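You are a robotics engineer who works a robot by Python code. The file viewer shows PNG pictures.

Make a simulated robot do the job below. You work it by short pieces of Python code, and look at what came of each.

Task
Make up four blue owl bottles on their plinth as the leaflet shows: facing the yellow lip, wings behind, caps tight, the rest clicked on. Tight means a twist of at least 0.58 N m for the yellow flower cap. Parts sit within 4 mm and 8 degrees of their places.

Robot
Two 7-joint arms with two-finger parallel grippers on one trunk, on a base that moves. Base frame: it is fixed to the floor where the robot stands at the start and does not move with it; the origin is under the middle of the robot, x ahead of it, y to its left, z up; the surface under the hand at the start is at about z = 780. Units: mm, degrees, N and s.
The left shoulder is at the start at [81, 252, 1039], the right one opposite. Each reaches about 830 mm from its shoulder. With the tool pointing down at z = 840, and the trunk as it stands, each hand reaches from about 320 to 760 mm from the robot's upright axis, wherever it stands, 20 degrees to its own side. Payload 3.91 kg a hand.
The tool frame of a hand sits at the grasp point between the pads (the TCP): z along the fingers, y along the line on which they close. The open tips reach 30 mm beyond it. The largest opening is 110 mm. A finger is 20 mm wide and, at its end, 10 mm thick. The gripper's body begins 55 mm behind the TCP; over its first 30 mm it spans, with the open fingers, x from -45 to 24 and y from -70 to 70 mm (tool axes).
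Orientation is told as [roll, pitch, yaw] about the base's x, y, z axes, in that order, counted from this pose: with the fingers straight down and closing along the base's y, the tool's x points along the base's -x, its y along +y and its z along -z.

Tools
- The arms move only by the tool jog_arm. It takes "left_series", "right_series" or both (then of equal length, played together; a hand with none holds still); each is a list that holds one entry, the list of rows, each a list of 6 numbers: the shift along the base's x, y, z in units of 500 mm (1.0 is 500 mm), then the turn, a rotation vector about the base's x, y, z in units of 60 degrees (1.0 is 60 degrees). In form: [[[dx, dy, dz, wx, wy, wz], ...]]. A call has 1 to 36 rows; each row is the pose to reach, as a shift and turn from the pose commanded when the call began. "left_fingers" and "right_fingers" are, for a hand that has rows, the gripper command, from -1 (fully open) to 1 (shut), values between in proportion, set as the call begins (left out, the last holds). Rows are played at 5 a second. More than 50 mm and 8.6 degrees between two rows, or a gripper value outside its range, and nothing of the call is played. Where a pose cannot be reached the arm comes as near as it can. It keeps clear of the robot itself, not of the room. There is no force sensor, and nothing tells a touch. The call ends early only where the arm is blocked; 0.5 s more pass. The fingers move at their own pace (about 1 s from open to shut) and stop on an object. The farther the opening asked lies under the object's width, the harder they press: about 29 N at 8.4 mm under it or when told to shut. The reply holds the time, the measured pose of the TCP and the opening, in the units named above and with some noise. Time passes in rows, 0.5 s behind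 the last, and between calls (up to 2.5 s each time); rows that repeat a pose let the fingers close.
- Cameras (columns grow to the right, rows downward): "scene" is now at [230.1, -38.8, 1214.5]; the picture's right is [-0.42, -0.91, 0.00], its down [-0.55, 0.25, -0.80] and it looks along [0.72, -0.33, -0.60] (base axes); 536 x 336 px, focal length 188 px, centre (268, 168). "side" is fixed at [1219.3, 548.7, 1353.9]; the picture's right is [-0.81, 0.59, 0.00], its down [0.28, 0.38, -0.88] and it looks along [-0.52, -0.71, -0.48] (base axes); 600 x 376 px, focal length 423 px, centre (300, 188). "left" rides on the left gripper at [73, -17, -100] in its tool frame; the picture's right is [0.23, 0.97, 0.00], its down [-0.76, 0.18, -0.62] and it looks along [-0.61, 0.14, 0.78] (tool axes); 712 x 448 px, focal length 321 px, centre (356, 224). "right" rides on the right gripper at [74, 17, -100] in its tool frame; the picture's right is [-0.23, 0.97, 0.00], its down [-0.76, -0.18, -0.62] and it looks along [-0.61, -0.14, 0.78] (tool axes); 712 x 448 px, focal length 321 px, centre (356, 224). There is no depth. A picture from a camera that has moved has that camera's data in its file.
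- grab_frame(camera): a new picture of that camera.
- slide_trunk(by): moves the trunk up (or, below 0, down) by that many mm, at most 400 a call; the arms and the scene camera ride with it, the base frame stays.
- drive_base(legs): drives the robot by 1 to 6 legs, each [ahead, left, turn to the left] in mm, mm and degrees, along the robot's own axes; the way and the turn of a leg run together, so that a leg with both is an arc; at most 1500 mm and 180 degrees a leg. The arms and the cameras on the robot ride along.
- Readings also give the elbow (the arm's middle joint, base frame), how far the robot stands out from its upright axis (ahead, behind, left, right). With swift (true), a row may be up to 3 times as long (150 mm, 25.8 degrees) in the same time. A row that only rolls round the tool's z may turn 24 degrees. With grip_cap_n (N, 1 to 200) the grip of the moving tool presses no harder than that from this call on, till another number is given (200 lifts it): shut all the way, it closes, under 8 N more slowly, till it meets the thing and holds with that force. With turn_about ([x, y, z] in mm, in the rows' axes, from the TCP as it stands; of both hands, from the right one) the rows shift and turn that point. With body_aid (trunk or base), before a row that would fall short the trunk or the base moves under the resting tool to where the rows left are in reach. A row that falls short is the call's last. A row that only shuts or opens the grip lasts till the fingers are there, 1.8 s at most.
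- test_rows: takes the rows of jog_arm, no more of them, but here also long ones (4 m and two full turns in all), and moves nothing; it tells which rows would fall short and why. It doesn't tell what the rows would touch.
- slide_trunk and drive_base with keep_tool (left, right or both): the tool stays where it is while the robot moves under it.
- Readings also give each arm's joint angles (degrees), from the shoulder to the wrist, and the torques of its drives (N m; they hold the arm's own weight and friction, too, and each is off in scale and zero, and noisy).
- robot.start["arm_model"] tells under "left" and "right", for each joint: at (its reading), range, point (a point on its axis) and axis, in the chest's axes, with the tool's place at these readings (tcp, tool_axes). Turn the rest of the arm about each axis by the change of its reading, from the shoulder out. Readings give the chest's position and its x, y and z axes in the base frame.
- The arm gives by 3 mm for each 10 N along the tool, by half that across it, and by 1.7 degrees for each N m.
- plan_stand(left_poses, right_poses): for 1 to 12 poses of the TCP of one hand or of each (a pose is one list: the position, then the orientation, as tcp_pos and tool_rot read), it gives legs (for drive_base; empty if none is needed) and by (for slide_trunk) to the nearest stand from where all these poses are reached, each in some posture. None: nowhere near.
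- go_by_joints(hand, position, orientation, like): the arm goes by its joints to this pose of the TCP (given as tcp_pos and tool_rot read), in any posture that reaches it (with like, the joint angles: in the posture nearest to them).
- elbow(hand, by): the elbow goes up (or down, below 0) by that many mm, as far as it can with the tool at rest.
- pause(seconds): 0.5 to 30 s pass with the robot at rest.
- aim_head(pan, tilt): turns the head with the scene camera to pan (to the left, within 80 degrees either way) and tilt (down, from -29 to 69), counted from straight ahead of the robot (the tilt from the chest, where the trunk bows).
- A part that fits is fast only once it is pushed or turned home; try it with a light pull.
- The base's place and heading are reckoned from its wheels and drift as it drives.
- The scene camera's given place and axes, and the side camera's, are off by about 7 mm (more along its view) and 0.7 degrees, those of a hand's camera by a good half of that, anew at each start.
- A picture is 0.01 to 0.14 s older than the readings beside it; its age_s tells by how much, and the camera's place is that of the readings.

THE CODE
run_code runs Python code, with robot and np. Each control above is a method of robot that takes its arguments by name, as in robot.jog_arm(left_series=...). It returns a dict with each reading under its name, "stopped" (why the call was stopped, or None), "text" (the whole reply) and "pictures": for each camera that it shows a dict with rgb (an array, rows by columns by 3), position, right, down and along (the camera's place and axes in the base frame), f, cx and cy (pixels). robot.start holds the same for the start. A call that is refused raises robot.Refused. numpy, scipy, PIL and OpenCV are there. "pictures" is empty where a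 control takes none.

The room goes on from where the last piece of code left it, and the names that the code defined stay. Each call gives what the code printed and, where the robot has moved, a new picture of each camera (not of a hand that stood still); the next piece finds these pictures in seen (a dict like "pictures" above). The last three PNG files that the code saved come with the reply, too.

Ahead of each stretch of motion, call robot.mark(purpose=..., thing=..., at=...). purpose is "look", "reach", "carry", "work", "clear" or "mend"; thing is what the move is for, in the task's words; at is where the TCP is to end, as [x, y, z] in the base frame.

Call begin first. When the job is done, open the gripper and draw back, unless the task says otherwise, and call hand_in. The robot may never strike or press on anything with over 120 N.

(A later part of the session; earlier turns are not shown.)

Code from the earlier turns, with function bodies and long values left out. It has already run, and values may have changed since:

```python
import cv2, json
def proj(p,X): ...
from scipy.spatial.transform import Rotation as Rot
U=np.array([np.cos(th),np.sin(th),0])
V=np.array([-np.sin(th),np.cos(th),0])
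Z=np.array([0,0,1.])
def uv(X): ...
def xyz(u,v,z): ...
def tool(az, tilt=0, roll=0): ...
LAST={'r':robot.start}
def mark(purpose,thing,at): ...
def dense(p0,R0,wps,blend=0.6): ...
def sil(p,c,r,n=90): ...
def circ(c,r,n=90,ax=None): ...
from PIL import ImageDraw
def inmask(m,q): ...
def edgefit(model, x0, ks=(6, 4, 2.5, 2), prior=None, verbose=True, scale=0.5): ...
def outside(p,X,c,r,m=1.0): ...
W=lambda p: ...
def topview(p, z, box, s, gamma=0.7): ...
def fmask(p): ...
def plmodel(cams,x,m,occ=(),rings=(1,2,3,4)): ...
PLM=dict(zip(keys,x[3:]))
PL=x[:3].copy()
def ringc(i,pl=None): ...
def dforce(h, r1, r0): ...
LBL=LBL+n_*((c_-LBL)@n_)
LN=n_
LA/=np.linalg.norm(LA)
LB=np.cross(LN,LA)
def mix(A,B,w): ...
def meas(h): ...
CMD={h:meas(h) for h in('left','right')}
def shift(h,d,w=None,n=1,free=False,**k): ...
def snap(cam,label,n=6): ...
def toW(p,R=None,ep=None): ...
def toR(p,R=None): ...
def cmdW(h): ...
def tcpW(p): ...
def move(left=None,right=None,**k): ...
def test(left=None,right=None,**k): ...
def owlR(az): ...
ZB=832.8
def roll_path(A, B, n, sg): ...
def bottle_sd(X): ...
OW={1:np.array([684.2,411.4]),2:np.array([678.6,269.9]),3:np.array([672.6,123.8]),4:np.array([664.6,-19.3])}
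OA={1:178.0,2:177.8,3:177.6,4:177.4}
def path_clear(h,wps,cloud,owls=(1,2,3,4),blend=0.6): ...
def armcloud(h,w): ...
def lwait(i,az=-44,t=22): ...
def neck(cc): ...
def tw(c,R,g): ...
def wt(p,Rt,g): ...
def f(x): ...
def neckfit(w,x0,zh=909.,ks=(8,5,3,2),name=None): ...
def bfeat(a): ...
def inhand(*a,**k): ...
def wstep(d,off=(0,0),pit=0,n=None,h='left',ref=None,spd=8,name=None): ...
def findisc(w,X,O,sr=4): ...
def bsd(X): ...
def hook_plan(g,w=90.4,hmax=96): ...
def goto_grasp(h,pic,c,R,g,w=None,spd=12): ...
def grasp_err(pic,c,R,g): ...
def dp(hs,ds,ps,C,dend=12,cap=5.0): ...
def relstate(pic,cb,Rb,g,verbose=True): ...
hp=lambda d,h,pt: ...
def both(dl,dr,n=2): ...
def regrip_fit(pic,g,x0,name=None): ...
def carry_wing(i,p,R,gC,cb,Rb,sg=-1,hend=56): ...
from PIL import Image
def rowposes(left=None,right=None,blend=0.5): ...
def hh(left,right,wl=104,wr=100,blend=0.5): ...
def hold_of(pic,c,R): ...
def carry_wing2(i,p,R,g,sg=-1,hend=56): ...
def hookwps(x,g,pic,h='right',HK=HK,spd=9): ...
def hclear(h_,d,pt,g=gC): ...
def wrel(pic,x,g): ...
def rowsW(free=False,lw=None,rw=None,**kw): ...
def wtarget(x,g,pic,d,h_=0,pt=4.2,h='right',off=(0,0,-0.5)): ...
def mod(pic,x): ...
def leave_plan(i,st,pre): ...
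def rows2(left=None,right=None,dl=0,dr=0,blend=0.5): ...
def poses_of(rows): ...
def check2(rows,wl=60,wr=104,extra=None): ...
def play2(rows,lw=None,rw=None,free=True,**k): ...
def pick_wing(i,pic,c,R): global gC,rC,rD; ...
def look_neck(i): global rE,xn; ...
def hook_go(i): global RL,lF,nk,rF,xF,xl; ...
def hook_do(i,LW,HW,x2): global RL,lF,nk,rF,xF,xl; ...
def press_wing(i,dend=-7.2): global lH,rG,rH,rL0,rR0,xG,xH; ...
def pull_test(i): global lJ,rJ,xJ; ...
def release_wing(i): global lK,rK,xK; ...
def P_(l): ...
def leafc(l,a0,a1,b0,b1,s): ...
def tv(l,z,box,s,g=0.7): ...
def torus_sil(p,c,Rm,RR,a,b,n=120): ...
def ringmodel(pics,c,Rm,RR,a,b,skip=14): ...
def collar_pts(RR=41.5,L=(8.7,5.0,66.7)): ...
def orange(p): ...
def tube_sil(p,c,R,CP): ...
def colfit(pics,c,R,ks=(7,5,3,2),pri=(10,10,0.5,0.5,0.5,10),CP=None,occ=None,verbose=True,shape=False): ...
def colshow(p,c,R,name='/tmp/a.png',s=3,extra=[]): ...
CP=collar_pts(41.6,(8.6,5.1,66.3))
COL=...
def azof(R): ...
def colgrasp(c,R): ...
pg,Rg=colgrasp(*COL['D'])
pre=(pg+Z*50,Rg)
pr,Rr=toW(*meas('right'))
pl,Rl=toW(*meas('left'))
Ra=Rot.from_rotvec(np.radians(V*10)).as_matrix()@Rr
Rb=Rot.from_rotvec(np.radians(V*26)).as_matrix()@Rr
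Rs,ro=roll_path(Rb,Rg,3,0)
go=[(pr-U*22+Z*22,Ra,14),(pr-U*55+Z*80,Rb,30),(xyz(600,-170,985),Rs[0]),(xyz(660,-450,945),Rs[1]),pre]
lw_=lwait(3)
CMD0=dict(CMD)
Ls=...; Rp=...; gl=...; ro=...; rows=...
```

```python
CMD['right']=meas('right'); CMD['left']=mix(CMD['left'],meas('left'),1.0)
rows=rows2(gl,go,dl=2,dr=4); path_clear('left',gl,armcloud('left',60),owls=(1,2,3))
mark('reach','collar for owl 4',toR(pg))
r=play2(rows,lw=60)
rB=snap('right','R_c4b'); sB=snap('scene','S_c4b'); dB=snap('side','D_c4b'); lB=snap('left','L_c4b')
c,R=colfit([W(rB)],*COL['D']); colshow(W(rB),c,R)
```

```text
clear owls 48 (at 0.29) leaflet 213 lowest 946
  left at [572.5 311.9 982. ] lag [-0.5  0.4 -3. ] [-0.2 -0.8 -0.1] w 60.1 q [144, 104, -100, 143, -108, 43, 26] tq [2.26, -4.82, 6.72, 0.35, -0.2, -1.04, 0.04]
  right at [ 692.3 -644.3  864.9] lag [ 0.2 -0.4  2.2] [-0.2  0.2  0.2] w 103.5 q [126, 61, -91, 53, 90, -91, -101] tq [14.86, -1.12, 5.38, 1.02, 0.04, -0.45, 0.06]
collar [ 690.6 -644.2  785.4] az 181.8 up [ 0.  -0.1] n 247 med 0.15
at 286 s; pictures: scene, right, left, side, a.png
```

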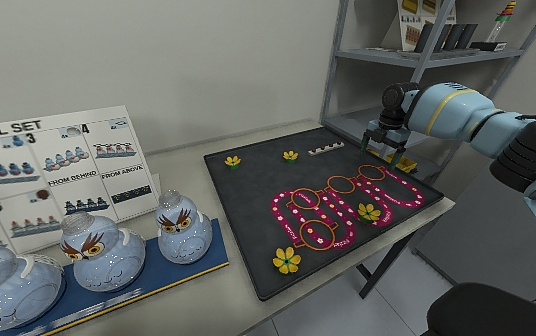

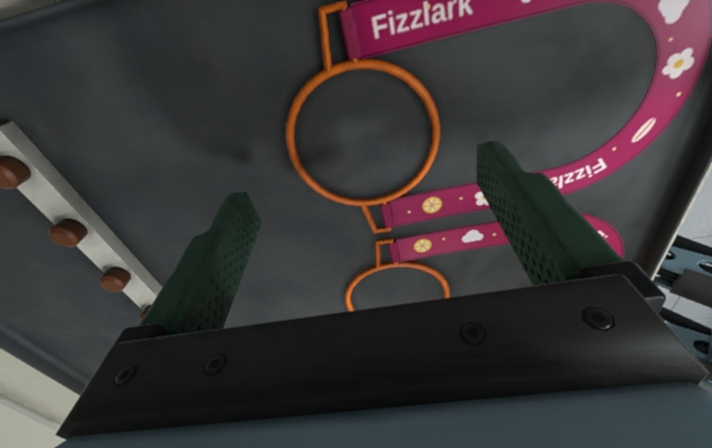

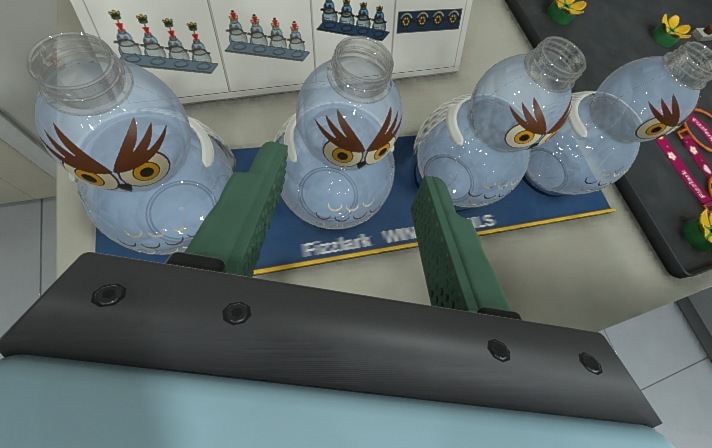

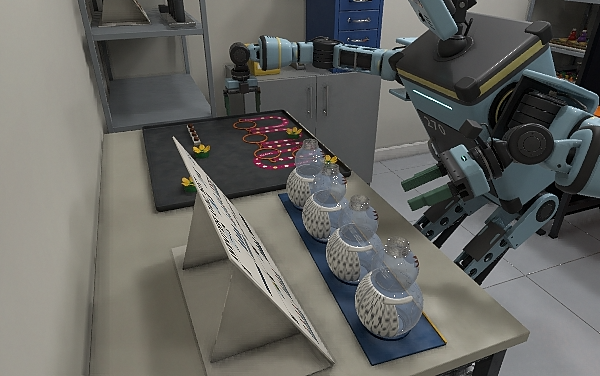

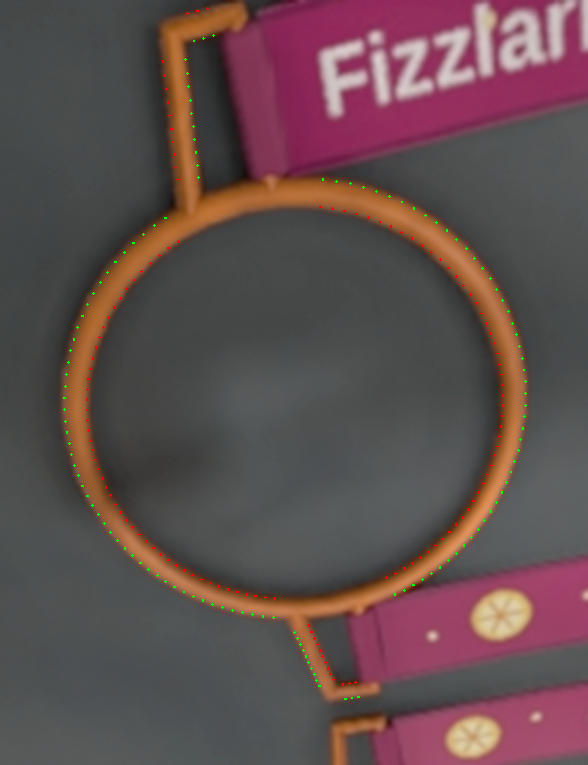

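```python
r0=LAST['r']; pg,Rg=colgrasp(c,R); pg=xyz(*uv(pg)[:2],811.6)
p,Rt=tcpW(rB); pc,Rc=cmdW('right'); off=pc-p; off[2]=0
r=move(right=[(pg+off+Z*8,Rg@Rt.T@Rc,18),(pg+off,Rg@Rt.T@Rc,5)],free=False)
print(dforce('right',r,r0))
rC=snap('right','R_c4c'); cC,RC=colfit([W(rC)],c,R,pri=(10,10,5,2,2,10))
def colhold(pic,c,R):
    p,Rt=tcpW(pic); a=Rt.T@(c-p); Rr=Rt.T@R; print('ring in tool',np.round(a,1),'axis',np.round(np.degrees(Rr[:2,2]),1),'yaw',round(float(np.degrees(np.arctan2(Rr[1,0],Rr[0,0]))),1)); return R.T@(p-c),R.T@Rt
colhold(rC,cC,RC); colshow(W(rC),cC,RC)
```

```text
right at [ 691.  -642.7  814.4] lag [0.9 0.2 2.8] [-0.2 -0.   0.4] w 103.2 q [119, 62, -90, 54, 91, -86, -100] tq [9.14, -0.34, 4.13, 1.83, 0.9, -0.34, 0.15]
[ -5.5   2.8 -10.1   0.4  -1.3  -0.1]
collar [ 690.9 -644.6  784.3] az 182.1 up [-0.1 -0.5] n 248 med 0.18 
ring in tool [ 0.7  0.6 30. ] axis [0.7 0. ] yaw 90.0
at 288 s; pictures: scene, right, side, a.png
```

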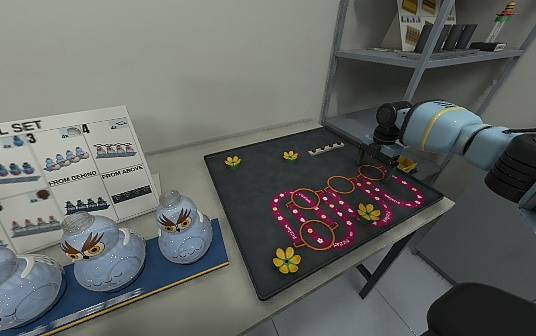

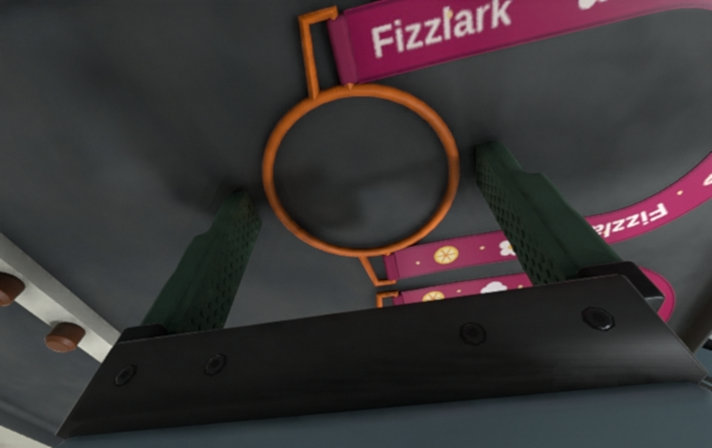

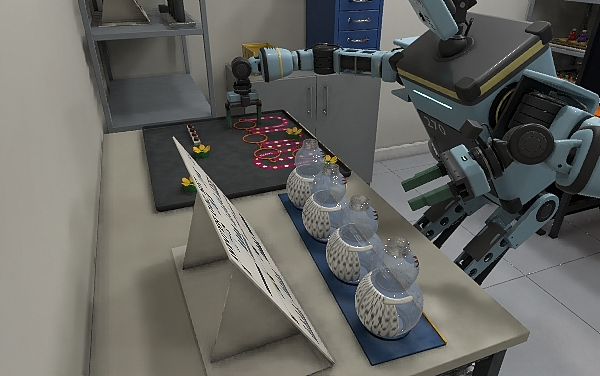

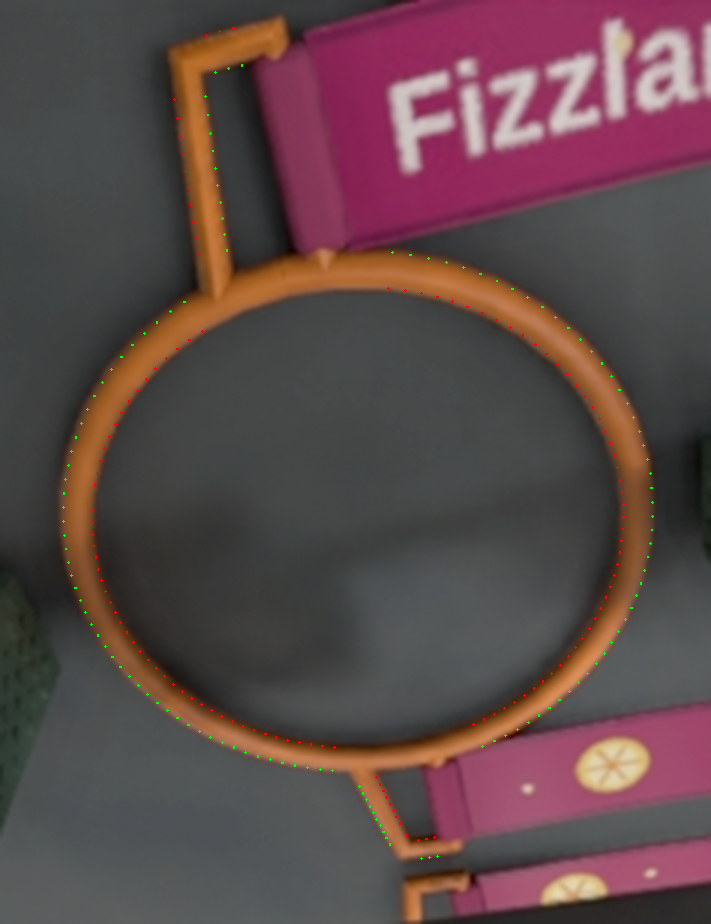

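```python
r=shift('right',[0,0,0.8],60,n=1)
print(dforce('right',r,r0))
rD=snap('right','R_c4d'); cD,RD=colfit([W(rD)],cC,RC,pri=(10,10,5,3,3,10)); gK=colhold(rD,cD,RD); colshow(W(rD),cD,RD)
```

```text
right at [ 689.4 -642.4  814.4] lag [-0.7  0.5  2. ] [-0.1  0.   0.3] w 88.0 q [119, 62, -90, 54, 91, -86, -100] tq [10.96, -0.51, 4.51, 0.87, 0.13, -0.18, 0.01]
[-0.8 -0.9 -7.2  0.3 -0.5  0. ]
collar [ 690.1 -644.3  784.3] az 182.0 up [-0.  -0.7] n 223 med 0.18 
ring in tool [ 0.8 -0.2 30.1] axis [ 0.7 -0. ] yaw 90.0
at 289 s; pictures: scene, right, side, a.png
```

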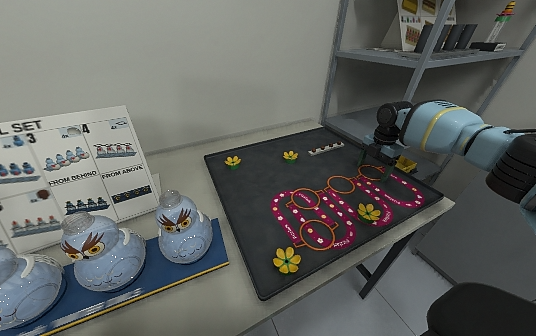

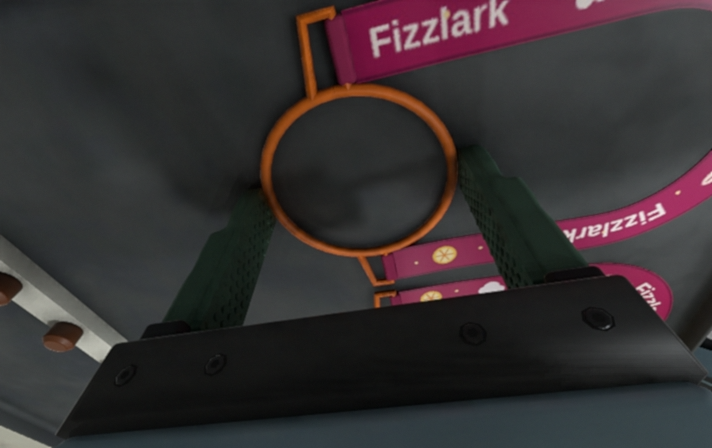

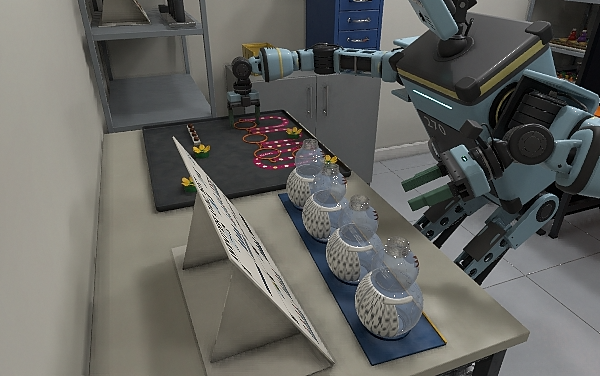

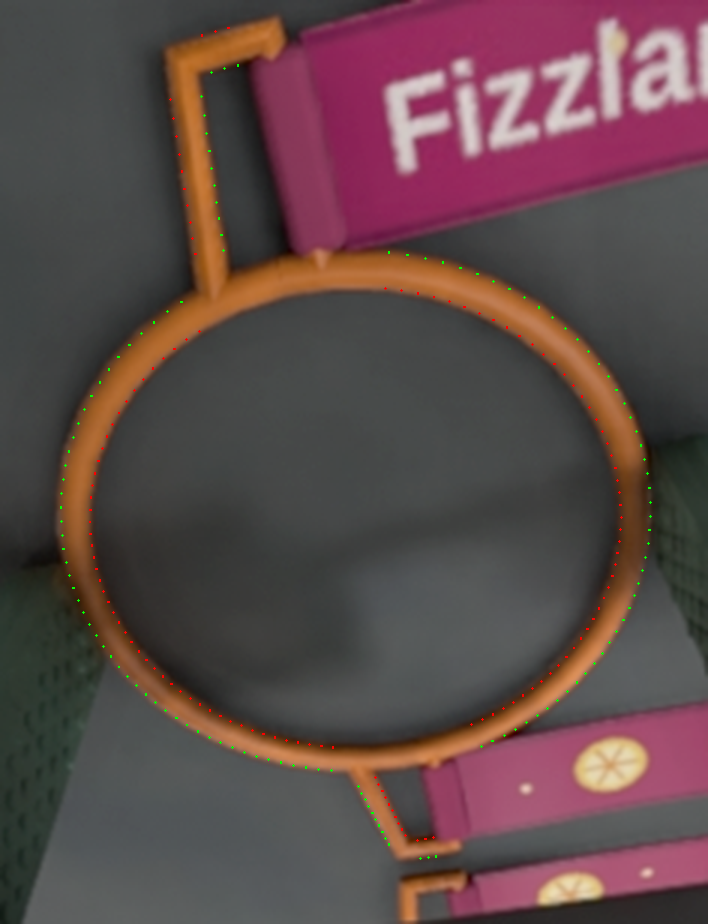

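```python
def colpose(i,z,g,xy=None,az=None):
    xy=OW[i] if xy is None else xy; return tw(xyz(xy[0],xy[1],z),owlR(OA[i] if az is None else az),g)
def carry_collar(i,g,mid=None):
    p,Rt=cmdW('right'); a=colpose(i,982,g); b=colpose(i,940,g); u0,v0,_=uv(p); u1,v1,_=uv(a[0])
    Rs,ro=roll_path(Rt,a[1],4,0 if mid is None else mid); print('roll',round(ro))
    f=lambda t,z:xyz(u0+(u1-u0)*t,v0+(v1-v0)*t,z)
    return [(p+Z*12,Rt,8),(p+Z*50,Rt,30),(f(0.3,950),Rs[0]),(f(0.62,1012),Rs[2]),a+(40,),b+(18,)]
gK=(np.array([0,0,0.])+gK[0],gK[1])
WP=carry_collar(4,gK); ccl=(np.vstack([CP[0],CP[0]*[-1,1,1]])-gK[0])@gK[1]
rows=rows2(right=WP,blend=0.6); check2(rows,60,88,ccl); path_clear('right',WP,armcloud('right',88)); path_clear('right',WP,ccl)
test(right=WP+[colpose(4,872,gK)],blend=0.6)
```

```text
roll 3
24 rows; hand-hand [854, 854, 854, 848, 822, 784, 744, 705, 665, 625, 584, 544, 504, 464, 426, 388, 351, 314, 277, 244, 230, 230, 231, 231]
every row is in reach
clear owls 16 (at 0.99) leaflet 249 lowest 782
Traceback (most recent call last):
  File "code233", line 10, in <module>
    rows=rows2(right=WP,blend=0.6); check2(rows,60,88,ccl); path_clear('right',WP,armcloud('right',88)); path_clear('right',WP,ccl)
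                                                                                                         ~~~~~~~~~~^^^^^^^^^^^^^^^^
  File "code63", line 17, in path_clear
    m.append((min(d),(Y[k]@LN).min() if k.any() else 999,X[:,2].min()))
              ~~~^^^
ValueError: min() iterable argument is empty
at 289 s; pictures: scene, side
```

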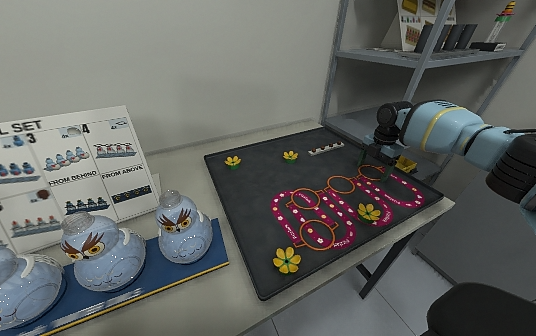

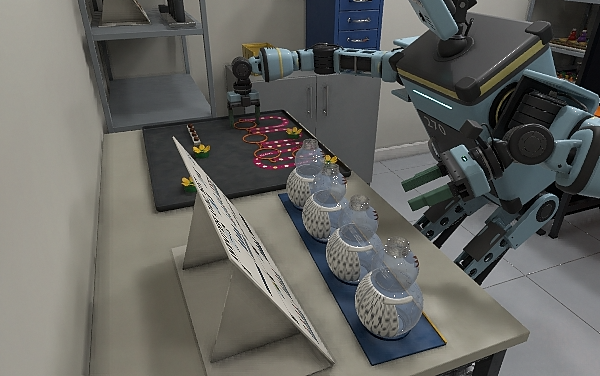

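```python
def pclear(h,wps,cloud,owls=(1,2,3,4),blend=0.6):
    A=dense(*cmdW(h),wps,blend)[::5]; m=[]
    for a in A:
        X=a[:3]+cloud@Rot.from_quat(a[3:]).as_matrix().T; k=X[:,2]>800
        d=min([bottle_sd((X-xyz(*OW[i],ZB))[k]).min() for i in owls]) if k.any() else 999
        Y=X-LBL; k=(Y@LA>-15)&(Y@LA<435)&(Y@LB<315)
        m.append((d,(Y[k]@LN).min() if k.any() else 999,X[:,2].min()))
    m=np.array(m); print('clear owls %.0f (at %.2f) leaflet %.0f lowest %.0f'%(m[:,0].min(),m[:,0].argmin()/len(m),m[:,1].min(),m[:,2].min())); return m[:,0].min()
cl=pclear('right',WP,ccl); test(right=WP+[colpose(4,872,gK)],blend=0.6)
assert cl>12
mark('carry','collar for owl 4',toR(colpose(4,879.5,gK)[0]))
r=play2(rows)
rE=snap('right','R_c4e'); lE=snap('left','L_c4e'); dE=snap('side','D_c4e')
cE,RE=colfit([W(rE)],*wt(*tcpW(rE),gK),pri=(10,10,5,3,3,10)); colhold(rE,cE,RE)
xn=neckfit(W(rE),OW[4],909.5); print(xn)
colshow(W(rE),cE,RE,extra=neck(xyz(*xn))+[sil(W(rE),xyz(*xn),37.6)])
```

```text
clear owls 14 (at 0.99) leaflet 207 lowest 781
25 rows: every row is in reach
  right at [665.3 -17.3 969.7] lag [ 1.  -0.3 -0.4] [0.1 0.1 0.3] w 88.0 q [137, 5, -88, 75, 102, -97, -18] tq [18.49, -0.03, 6.65, -0.71, 0.04, -0.49, 0.07]
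collar [663.5 -19.6 939.5] az 178.9 up [0.  0.1] n 222 med 0.32 
ring in tool [ 0.9 -0.3 30.2] axis [0.5 0.1] yaw 90.0
fit n 121 med 0.89 inl 0.41
[663.7 -16.9 906.3]
at 294 s; pictures: scene, right, side, a.png
```

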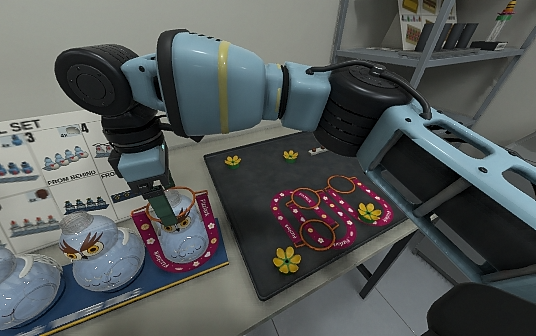

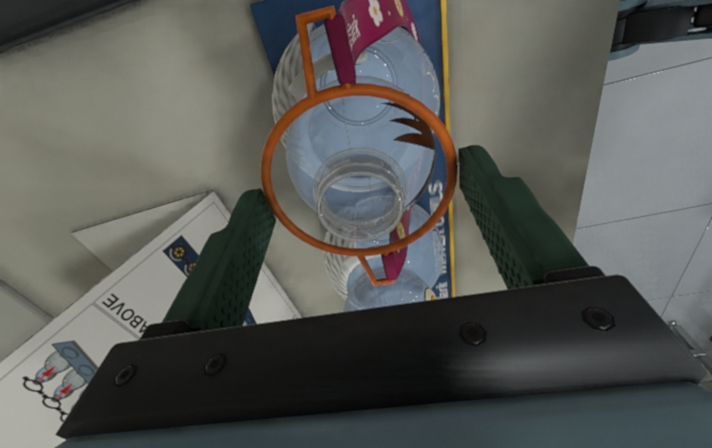

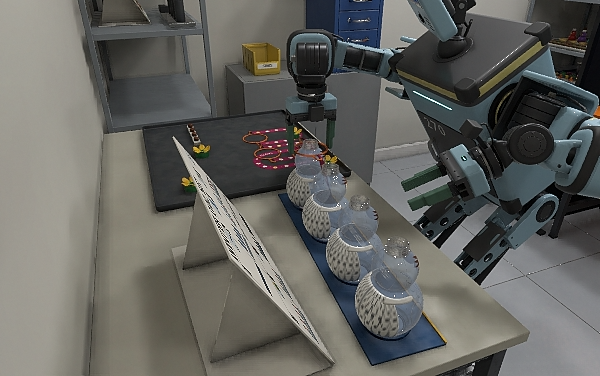

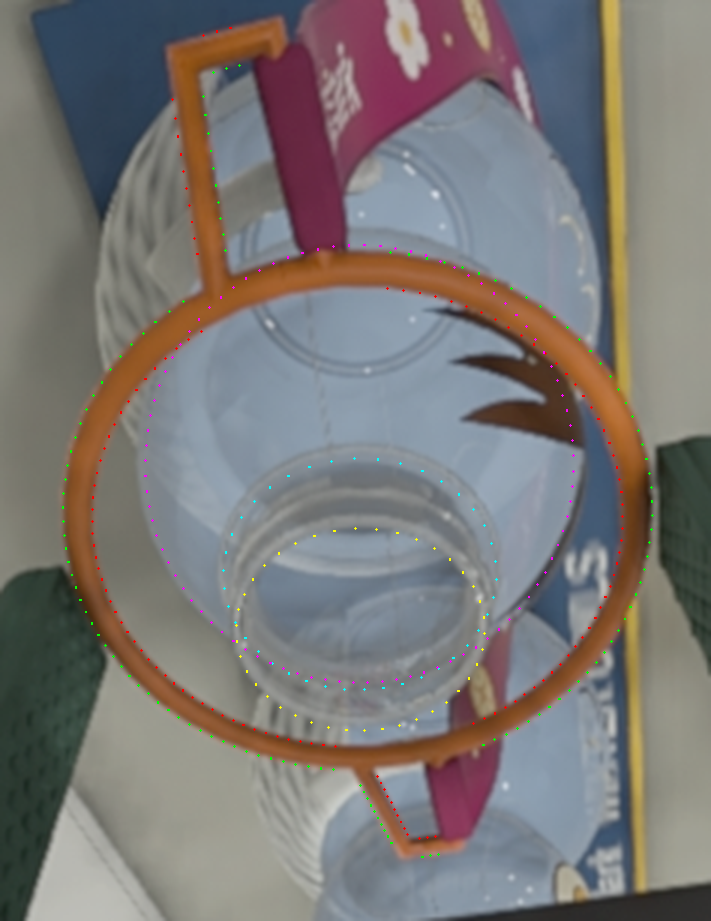

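```python
def nomask(w,grow=7):
    a=np.asarray(w['rgb'],float); bad=((a[...,0]-a[...,2]>28)|(a[...,0]-a[...,1]>28)).astype(np.uint8)
    return cv2.erode(fmask({k:v for k,v in w.items() if k!='hide'})&(1-bad),np.ones((grow,grow),np.uint8))
def neckfit2(w,x0,zh=909.5,ks=(5,3,2,1.5),zw=0.5,body=True):
    mk=nomask(w)
    def md(x):
        h=xyz(x[0],x[1],x[2]); A=circ(h+Z*50.2,17.2,90); B=sil(w,h,37.6,90); F=circ(h+Z*36.6,20.4,90)
        out=[(w,A,inmask(mk,proj(w,A)),{}),(w,B,inmask(mk,proj(w,B))&outside(w,B,h+Z*42,22),{}),(w,F,inmask(mk,proj(w,F))&outside(w,F,h+Z*50,18.5),{})]
        return out
    return edgefit(md,[x0[0],x0[1],zh],ks=ks,prior=lambda x:np.array([(x[2]-zh)*zw]))
for z0 in (909.,911.):
    xn=neckfit2(W(rE),[663.5,-19.4],z0); print(xn)
colshow(W(rE),cE,RE,extra=neck(xyz(*xn))+[sil(W(rE),xyz(*xn),37.6),sil(W(rE),xyz(*xn)-Z*76.2,55.6)],s=4)
print('ring - head',uv(cE-xyz(*xn)))
Image.fromarray(np.clip(lE['rgb'],0,255).astype(np.uint8)).crop((400,0,712,260)).resize((1092,910),Image.LANCZOS).save('/tmp/b.png')
```

```text
fit n 163 med 0.34 inl 0.71
[662.8 -20.8 909.9]
fit n 152 med 0.65 inl 0.51
[664.5 -15.7 904.8]
ring - head [-1.  -3.9 34.8]
at 294 s; pictures: a.png, b.png
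```

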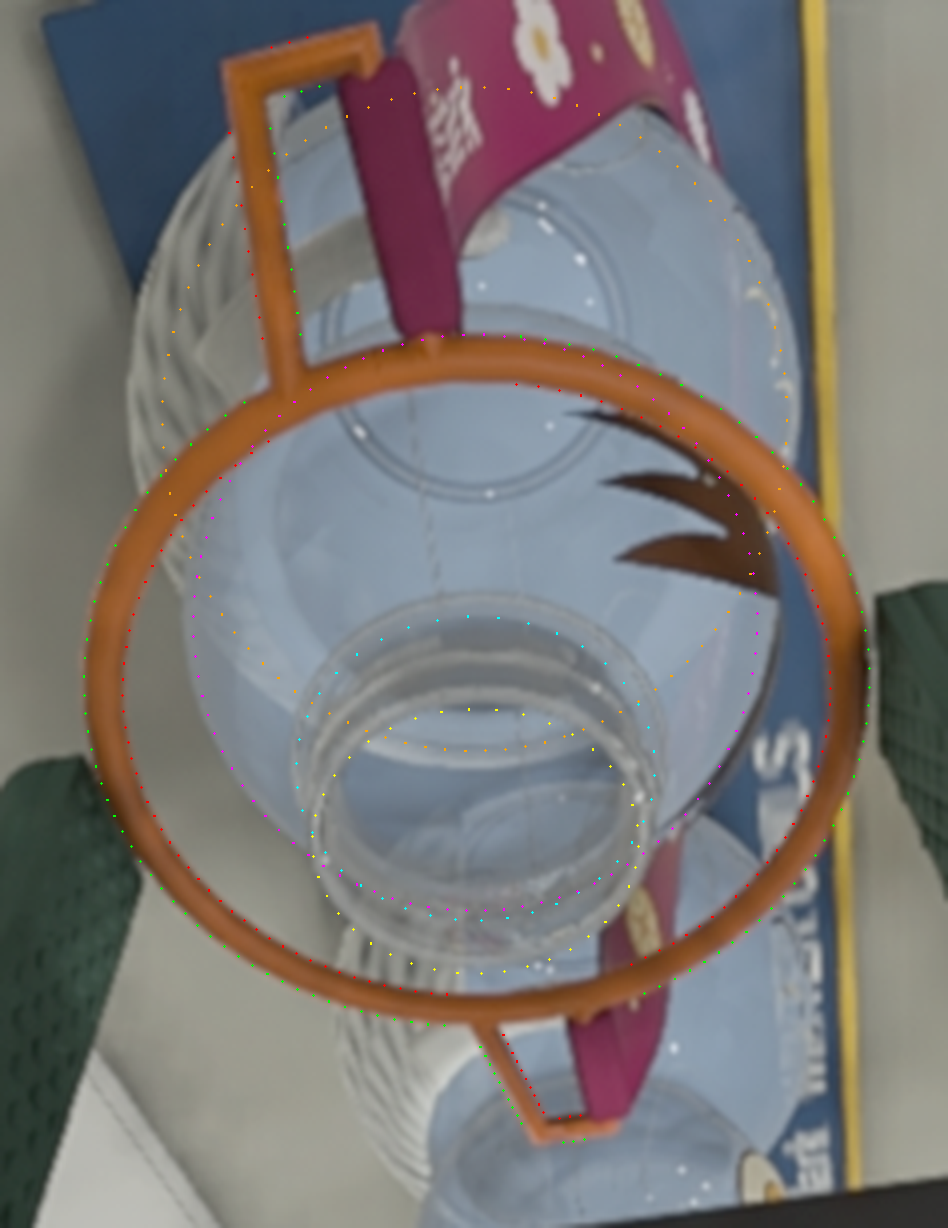

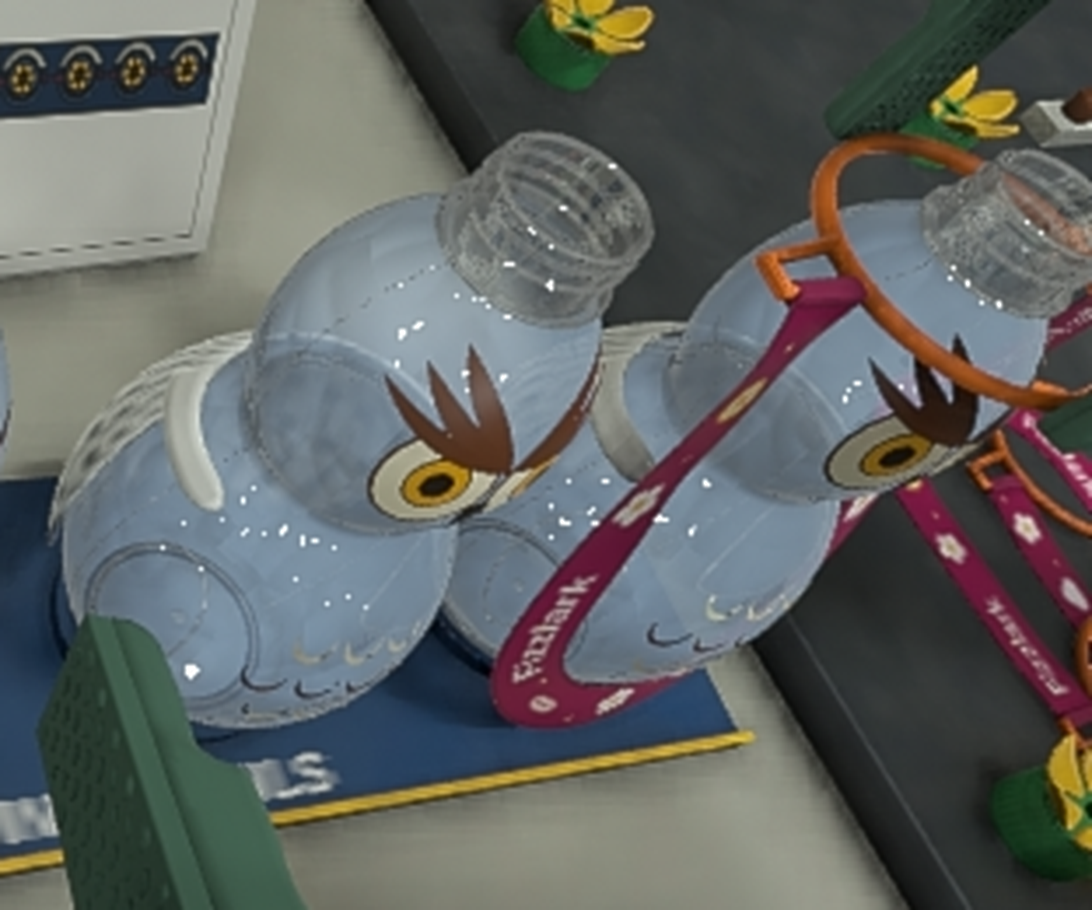

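```python
xn=neckfit2(W(rE),[662.8,-20.8],909.9,ks=(2.5,2,1.5)); print(xn)
colshow(W(rE),cE,RE,extra=neck(xyz(*xn))+[sil(W(rE),xyz(*xn),37.6),sil(W(rE),xyz(*xn)-Z*76.2,55.6)],s=3.6)
print('ring - head',uv(cE-xyz(*xn)))
```

```text
fit n 163 med 0.33 inl 0.71
[662.8 -20.9 909.9]
ring - head [ 0.7  1.2 29.7]
at 294 s; pictures: a.png
```

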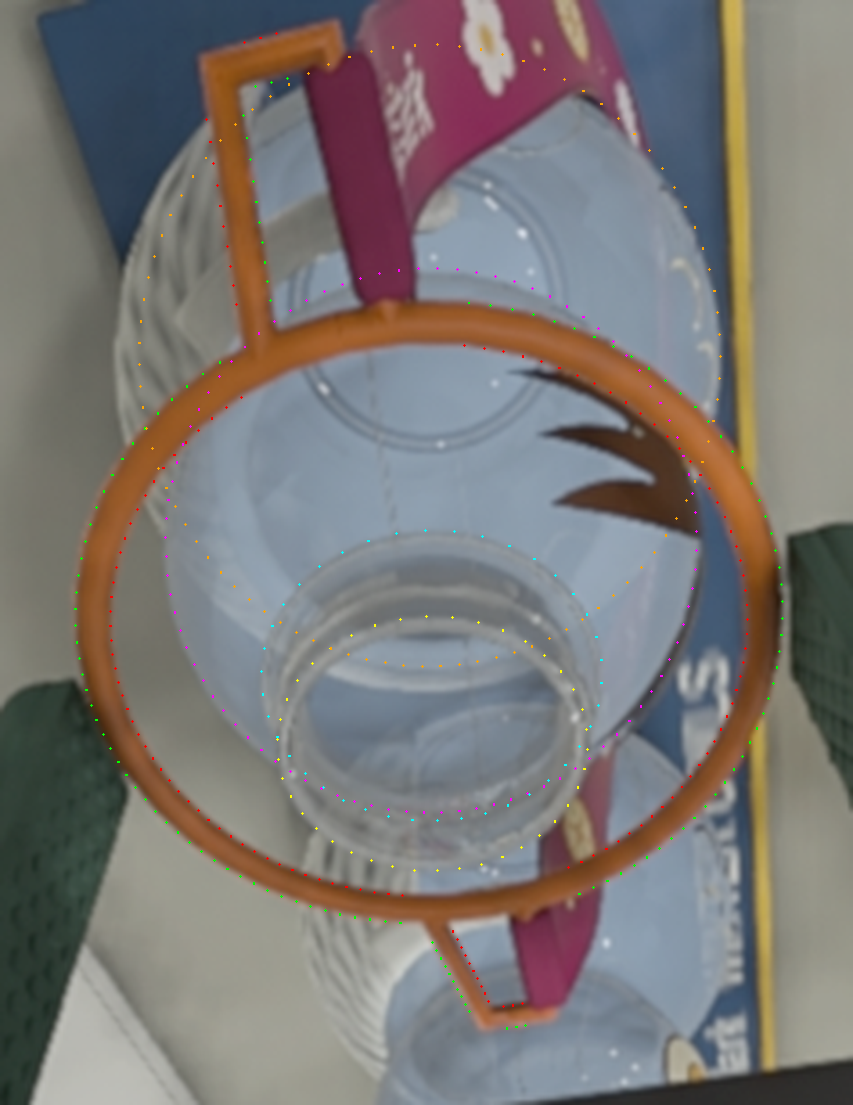

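```python
pc,Rc=cmdW('right'); d=xyz(-0.7,-0.7,0); r0=LAST['r']
r=move(right=[(pc+d-Z*10,Rc,10),(pc+d-Z*54,Rc,9)])
print(dforce('right',r,r0)); rR0=r
rF=snap('right','R_c4f'); lF=snap('left','L_c4f'); dF=snap('side','D_c4f')
cF,RF=colfit([W(rF)],*wt(*tcpW(rF),gK),pri=(10,10,5,3,3,10),ks=(4,3,2)); colhold(rF,cF,RF)
xF=neckfit2(W(rF),xn[:2],xn[2],ks=(3,2,1.5)); print(xF,'ring - body',uv(cF-xyz(*xF)+Z*76.2))
colshow(W(rF),cF,RF,extra=neck(xyz(*xF))+[sil(W(rF),xyz(*xF),37.6),sil(W(rF),xyz(*xF)-Z*76.2,55.6)],s=3.3)
Image.fromarray(np.clip(lF['rgb'],0,255).astype(np.uint8)).crop((500,0,712,220)).resize((848,880),Image.LANCZOS).save('/tmp/b.png')
```

```text
right at [663.1 -18.9 915.6] lag [-0.8 -1.1 -0.3] [ 0.1 -0.1  0.2] w 88.0 q [132, 7, -90, 79, 98, -93, -17] tq [18.33, 0.18, 6.4, -0.04, 0.09, -0.38, 0.07]
[-2.5 -1.7 -1.   0.4 -0.4  0. ]
collar [661.7 -21.1 885.5] az 178.8 up [-0.4 -2.1] n 157 med 0.21 
ring in tool [ 0.9 -0.3 30.2] axis [2.6 0.4] yaw 90.2
fit n 90 med 0.8 inl 0.43
[662.7 -22.1 910.4] ring - body [-1.   1.1 51.2]
at 296 s; pictures: scene, right, side, a.png, b.png
```

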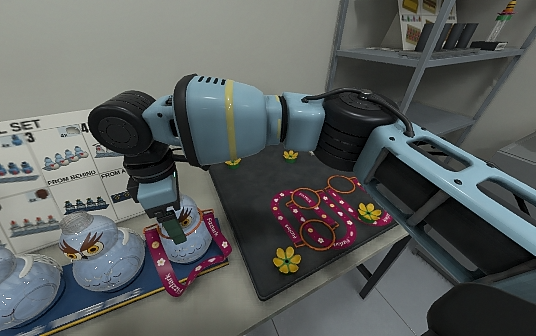

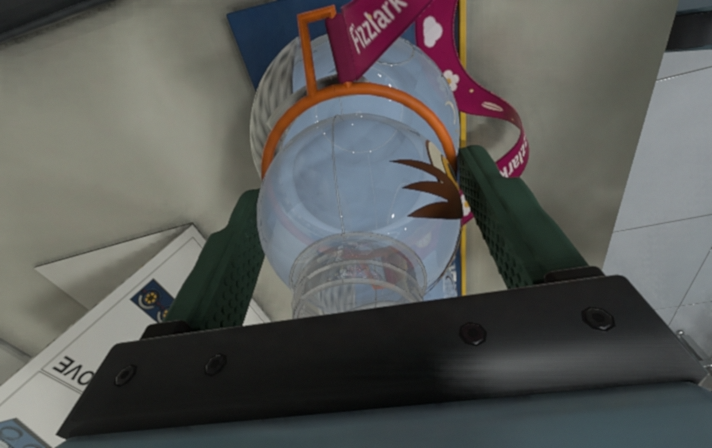

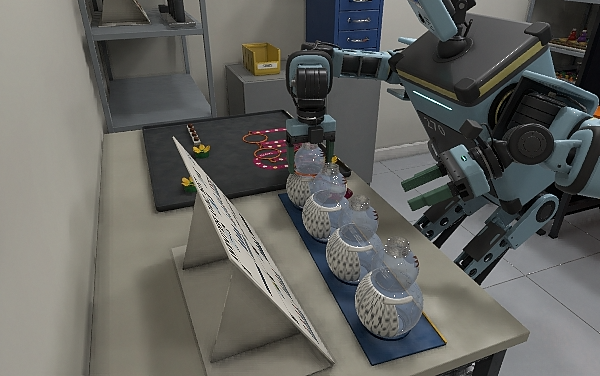

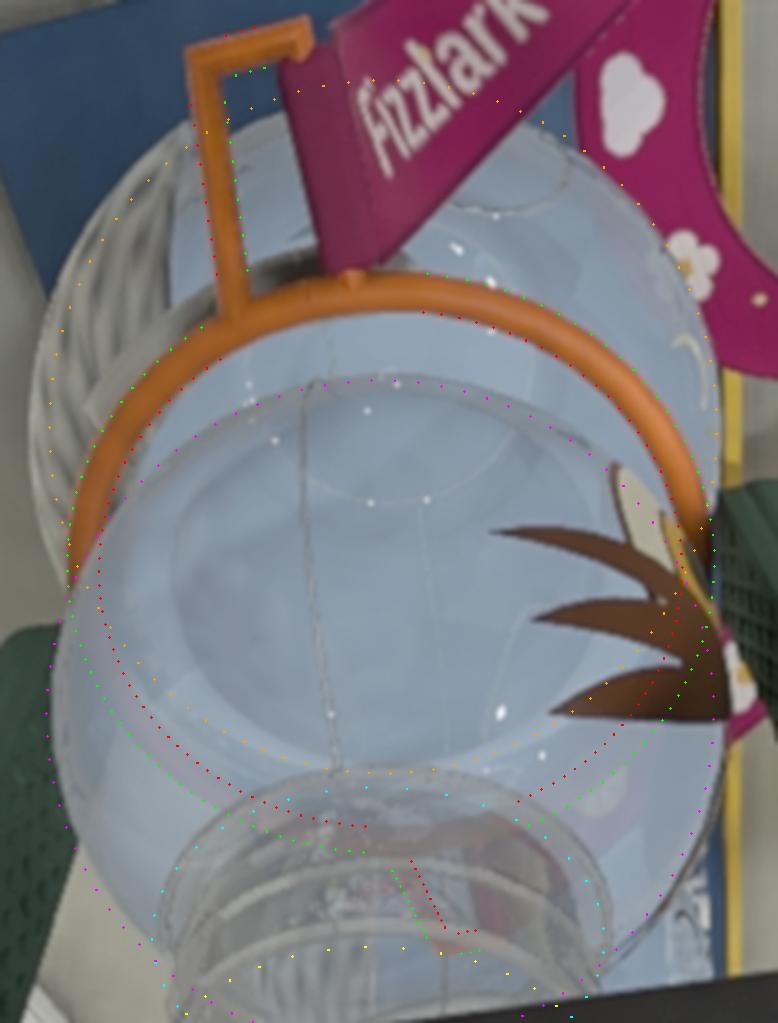

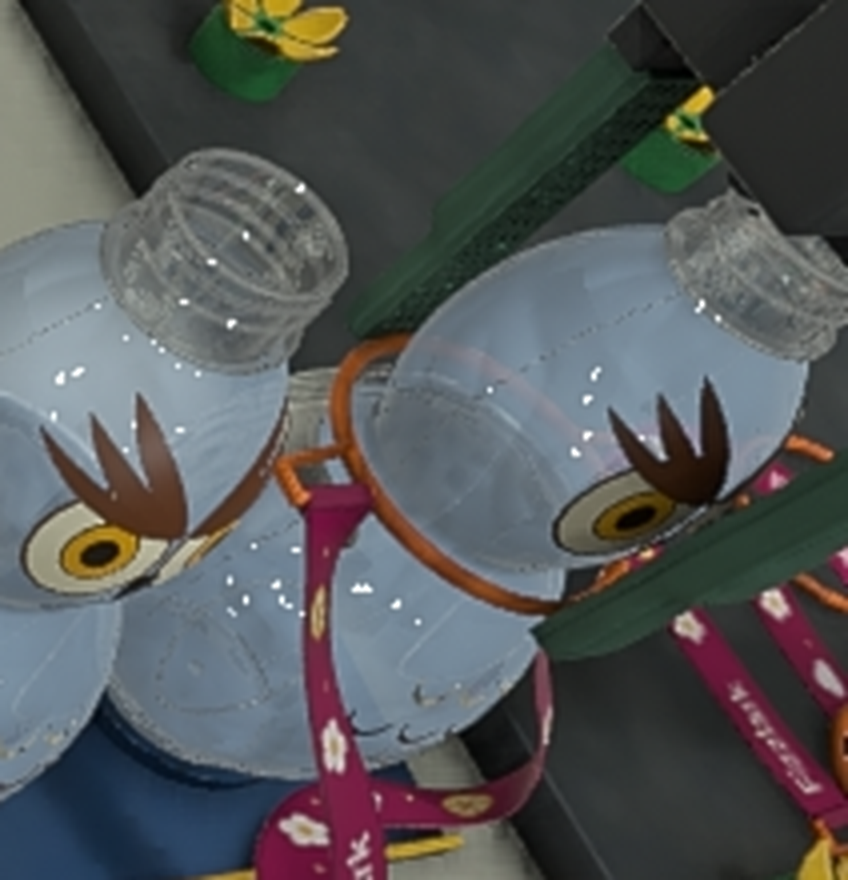

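```python
pc,Rc=cmdW('right'); d=xyz(0.6,0,0)
mark('work','collar onto owl 4',toR(colpose(4,879.5,gK)[0]))
r=rowsW(right=[(pc+d-Z*z,Rc) for z in(3.5,6.5,9,11)])
print(dforce('right',r,rR0))
rG=snap('right','R_c4g'); lG=snap('left','L_c4g')
cG,RG=colfit([W(rG)],*wt(*tcpW(rG),gK),pri=(10,10,5,3,3,10),ks=(4,3,2)); colhold(rG,cG,RG)
xG=neckfit2(W(rG),xF[:2],xF[2],ks=(3,2,1.5)); print(xG,'ring - body',uv(cG-xyz(*xG)+Z*76.2))
colshow(W(rG),cG,RG,extra=neck(xyz(*xG))+[sil(W(rG),xyz(*xG),37.6),sil(W(rG),xyz(*xG)-Z*76.2,55.6)],s=3.3)
def crop(p,bx,s): return np.array(Image.fromarray(np.clip(p['rgb'],0,255).astype(np.uint8)).crop(bx).resize((int((bx[2]-bx[0])*s),int((bx[3]-bx[1])*s)),Image.LANCZOS))
Image.fromarray(np.hstack([crop(p,(560,20,712,200),4.6) for p in(lF,lG)])).save('/tmp/b.png')
```

```text
right at [663.4 -17.1 911.8] lag [-0.8  1.1  7.1] [ 0.2 -0.1  0.1] w 88.0 q [131, 6, -90, 79, 97, -93, -17] tq [9.69, -0.09, 2.09, 1.0, -0.2, -0.5, 0.06]
[ -1.5  -1.5 -16.7   0.2  -0.4   0. ]
collar [661.8 -19.5 882. ] az 178.9 up [ 0.1 -0.6] n 162 med 0.28 
ring in tool [ 1.  -0.2 29.8] axis [ 1.  -0.2] yaw 90.2
fit n 88 med 0.41 inl 0.6
[661.6 -20.6 908.8] ring - body [ 0.3  1.2 49.5]
at 297 s; pictures: scene, side, a.png, b.png
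```

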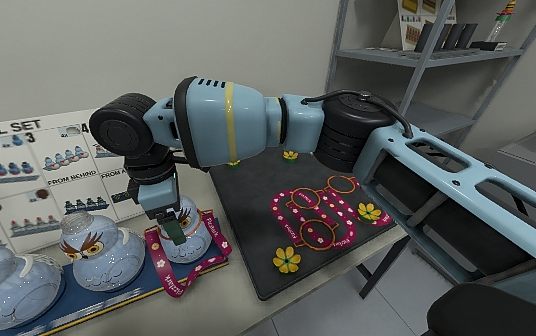

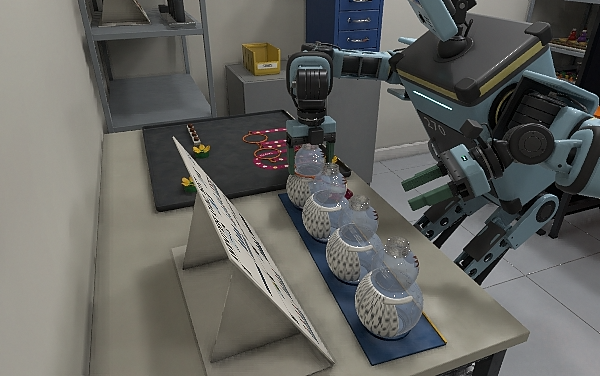

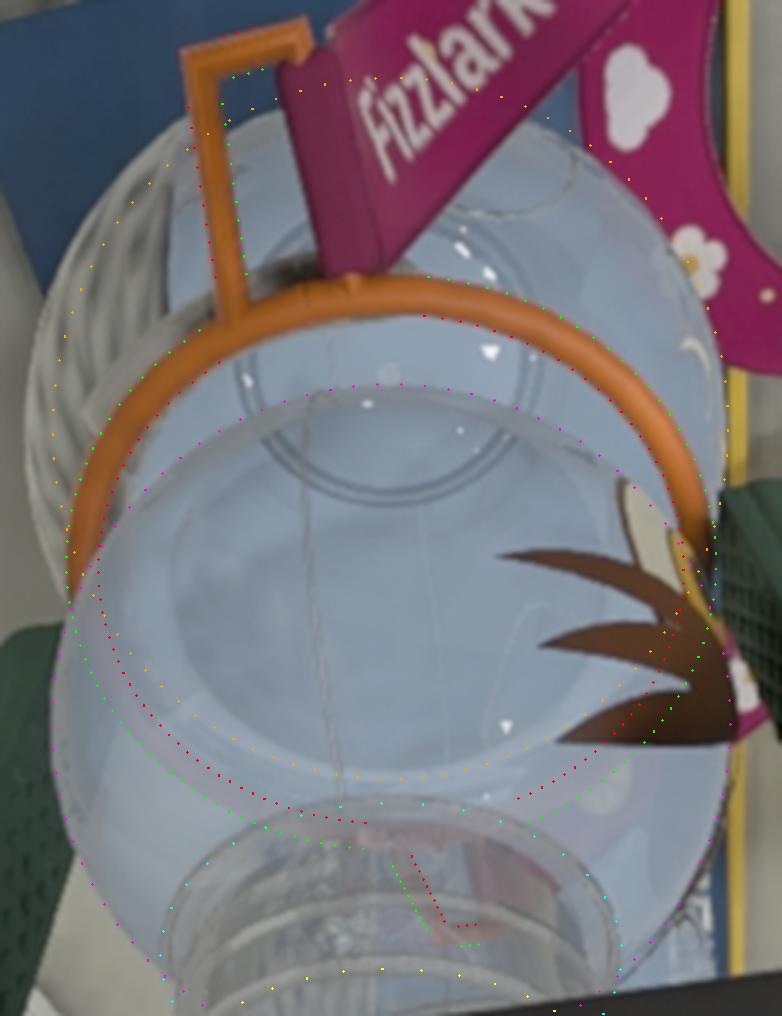

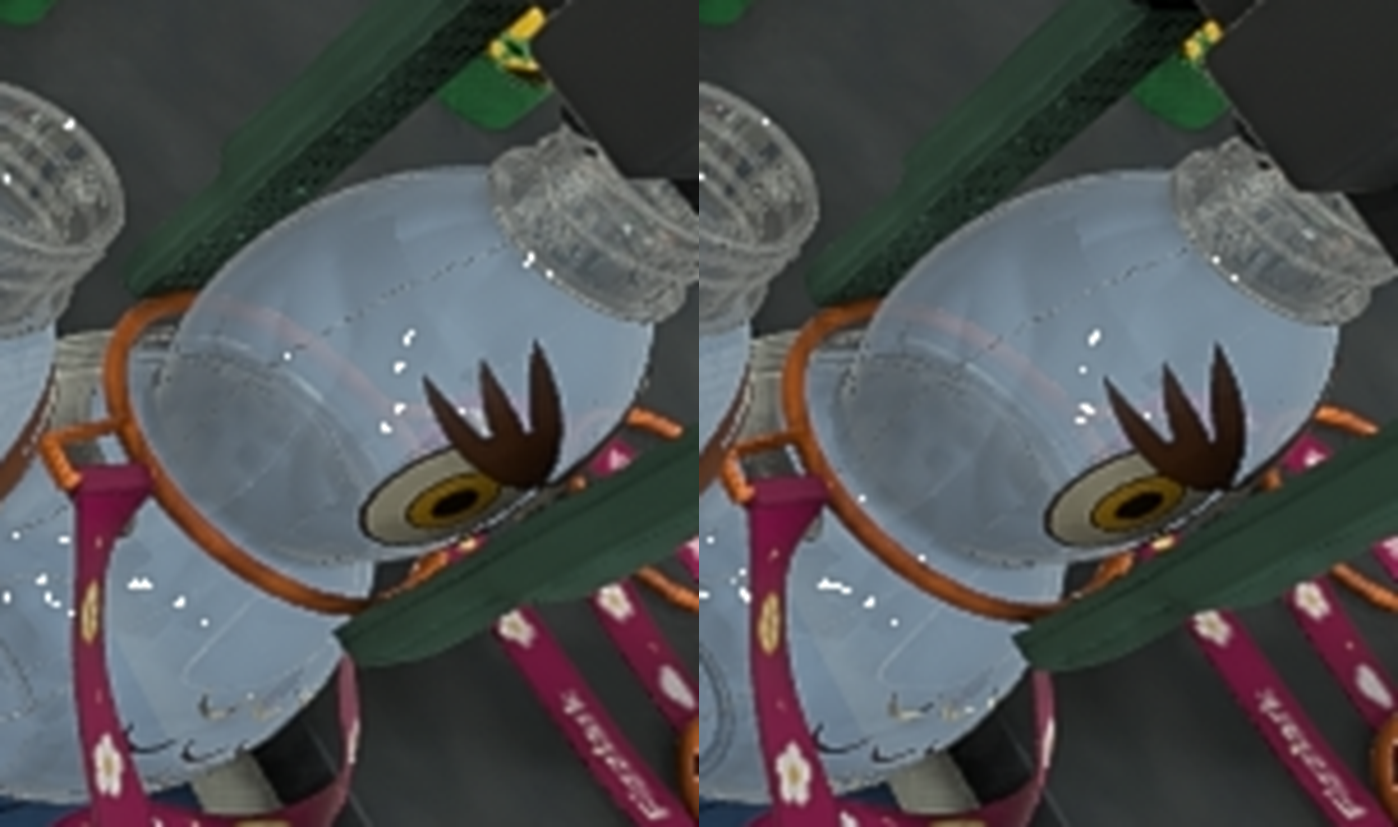

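```python
print(PL,PLM)
def tvo(pic,z,box,s,sets,g=0.8):
    im=Image.fromarray(topview(pic,z,box,s,g)); dr=ImageDraw.Draw(im); cols=['red','lime','yellow','cyan']
    for k,X in enumerate(sets):
        for a in np.atleast_2d(X):
            u_,v_=a@U,a@V; x=(box[3]-v_)*s; y=(box[1]-u_)*s; dr.ellipse([x-1,y-1,x+1,y+1],fill=cols[k%4])
    return np.array(im)
rc=ringc(4); print(rc)
cc=xyz(666,-18.3,782)
ims=[tvo(W(p),782,(580,750,-110,60),4,[np.vstack([m[1] for m in plmodel([W(p)],PL,PLM,())]),circ(cc,24,60)]) for p in(rE,rG)]
Image.fromarray(np.hstack(ims)).save('/tmp/a.png')
```

```text
[674.5 196.9  -2.3] {'pitch': np.float64(143.59006329051186), 'zt': np.float64(788.3976540059123), 'zp': np.float64(781.3452990722498), 'hl': np.float64(289.69886782491886), 'back': np.float64(65.01117877005865), 'ri': np.float64(39.364620617052125), 'ro': np.float64(43.03656267001868)}
[ 635.1 -201.2    0. ]
at 297 s; pictures: a.png
```

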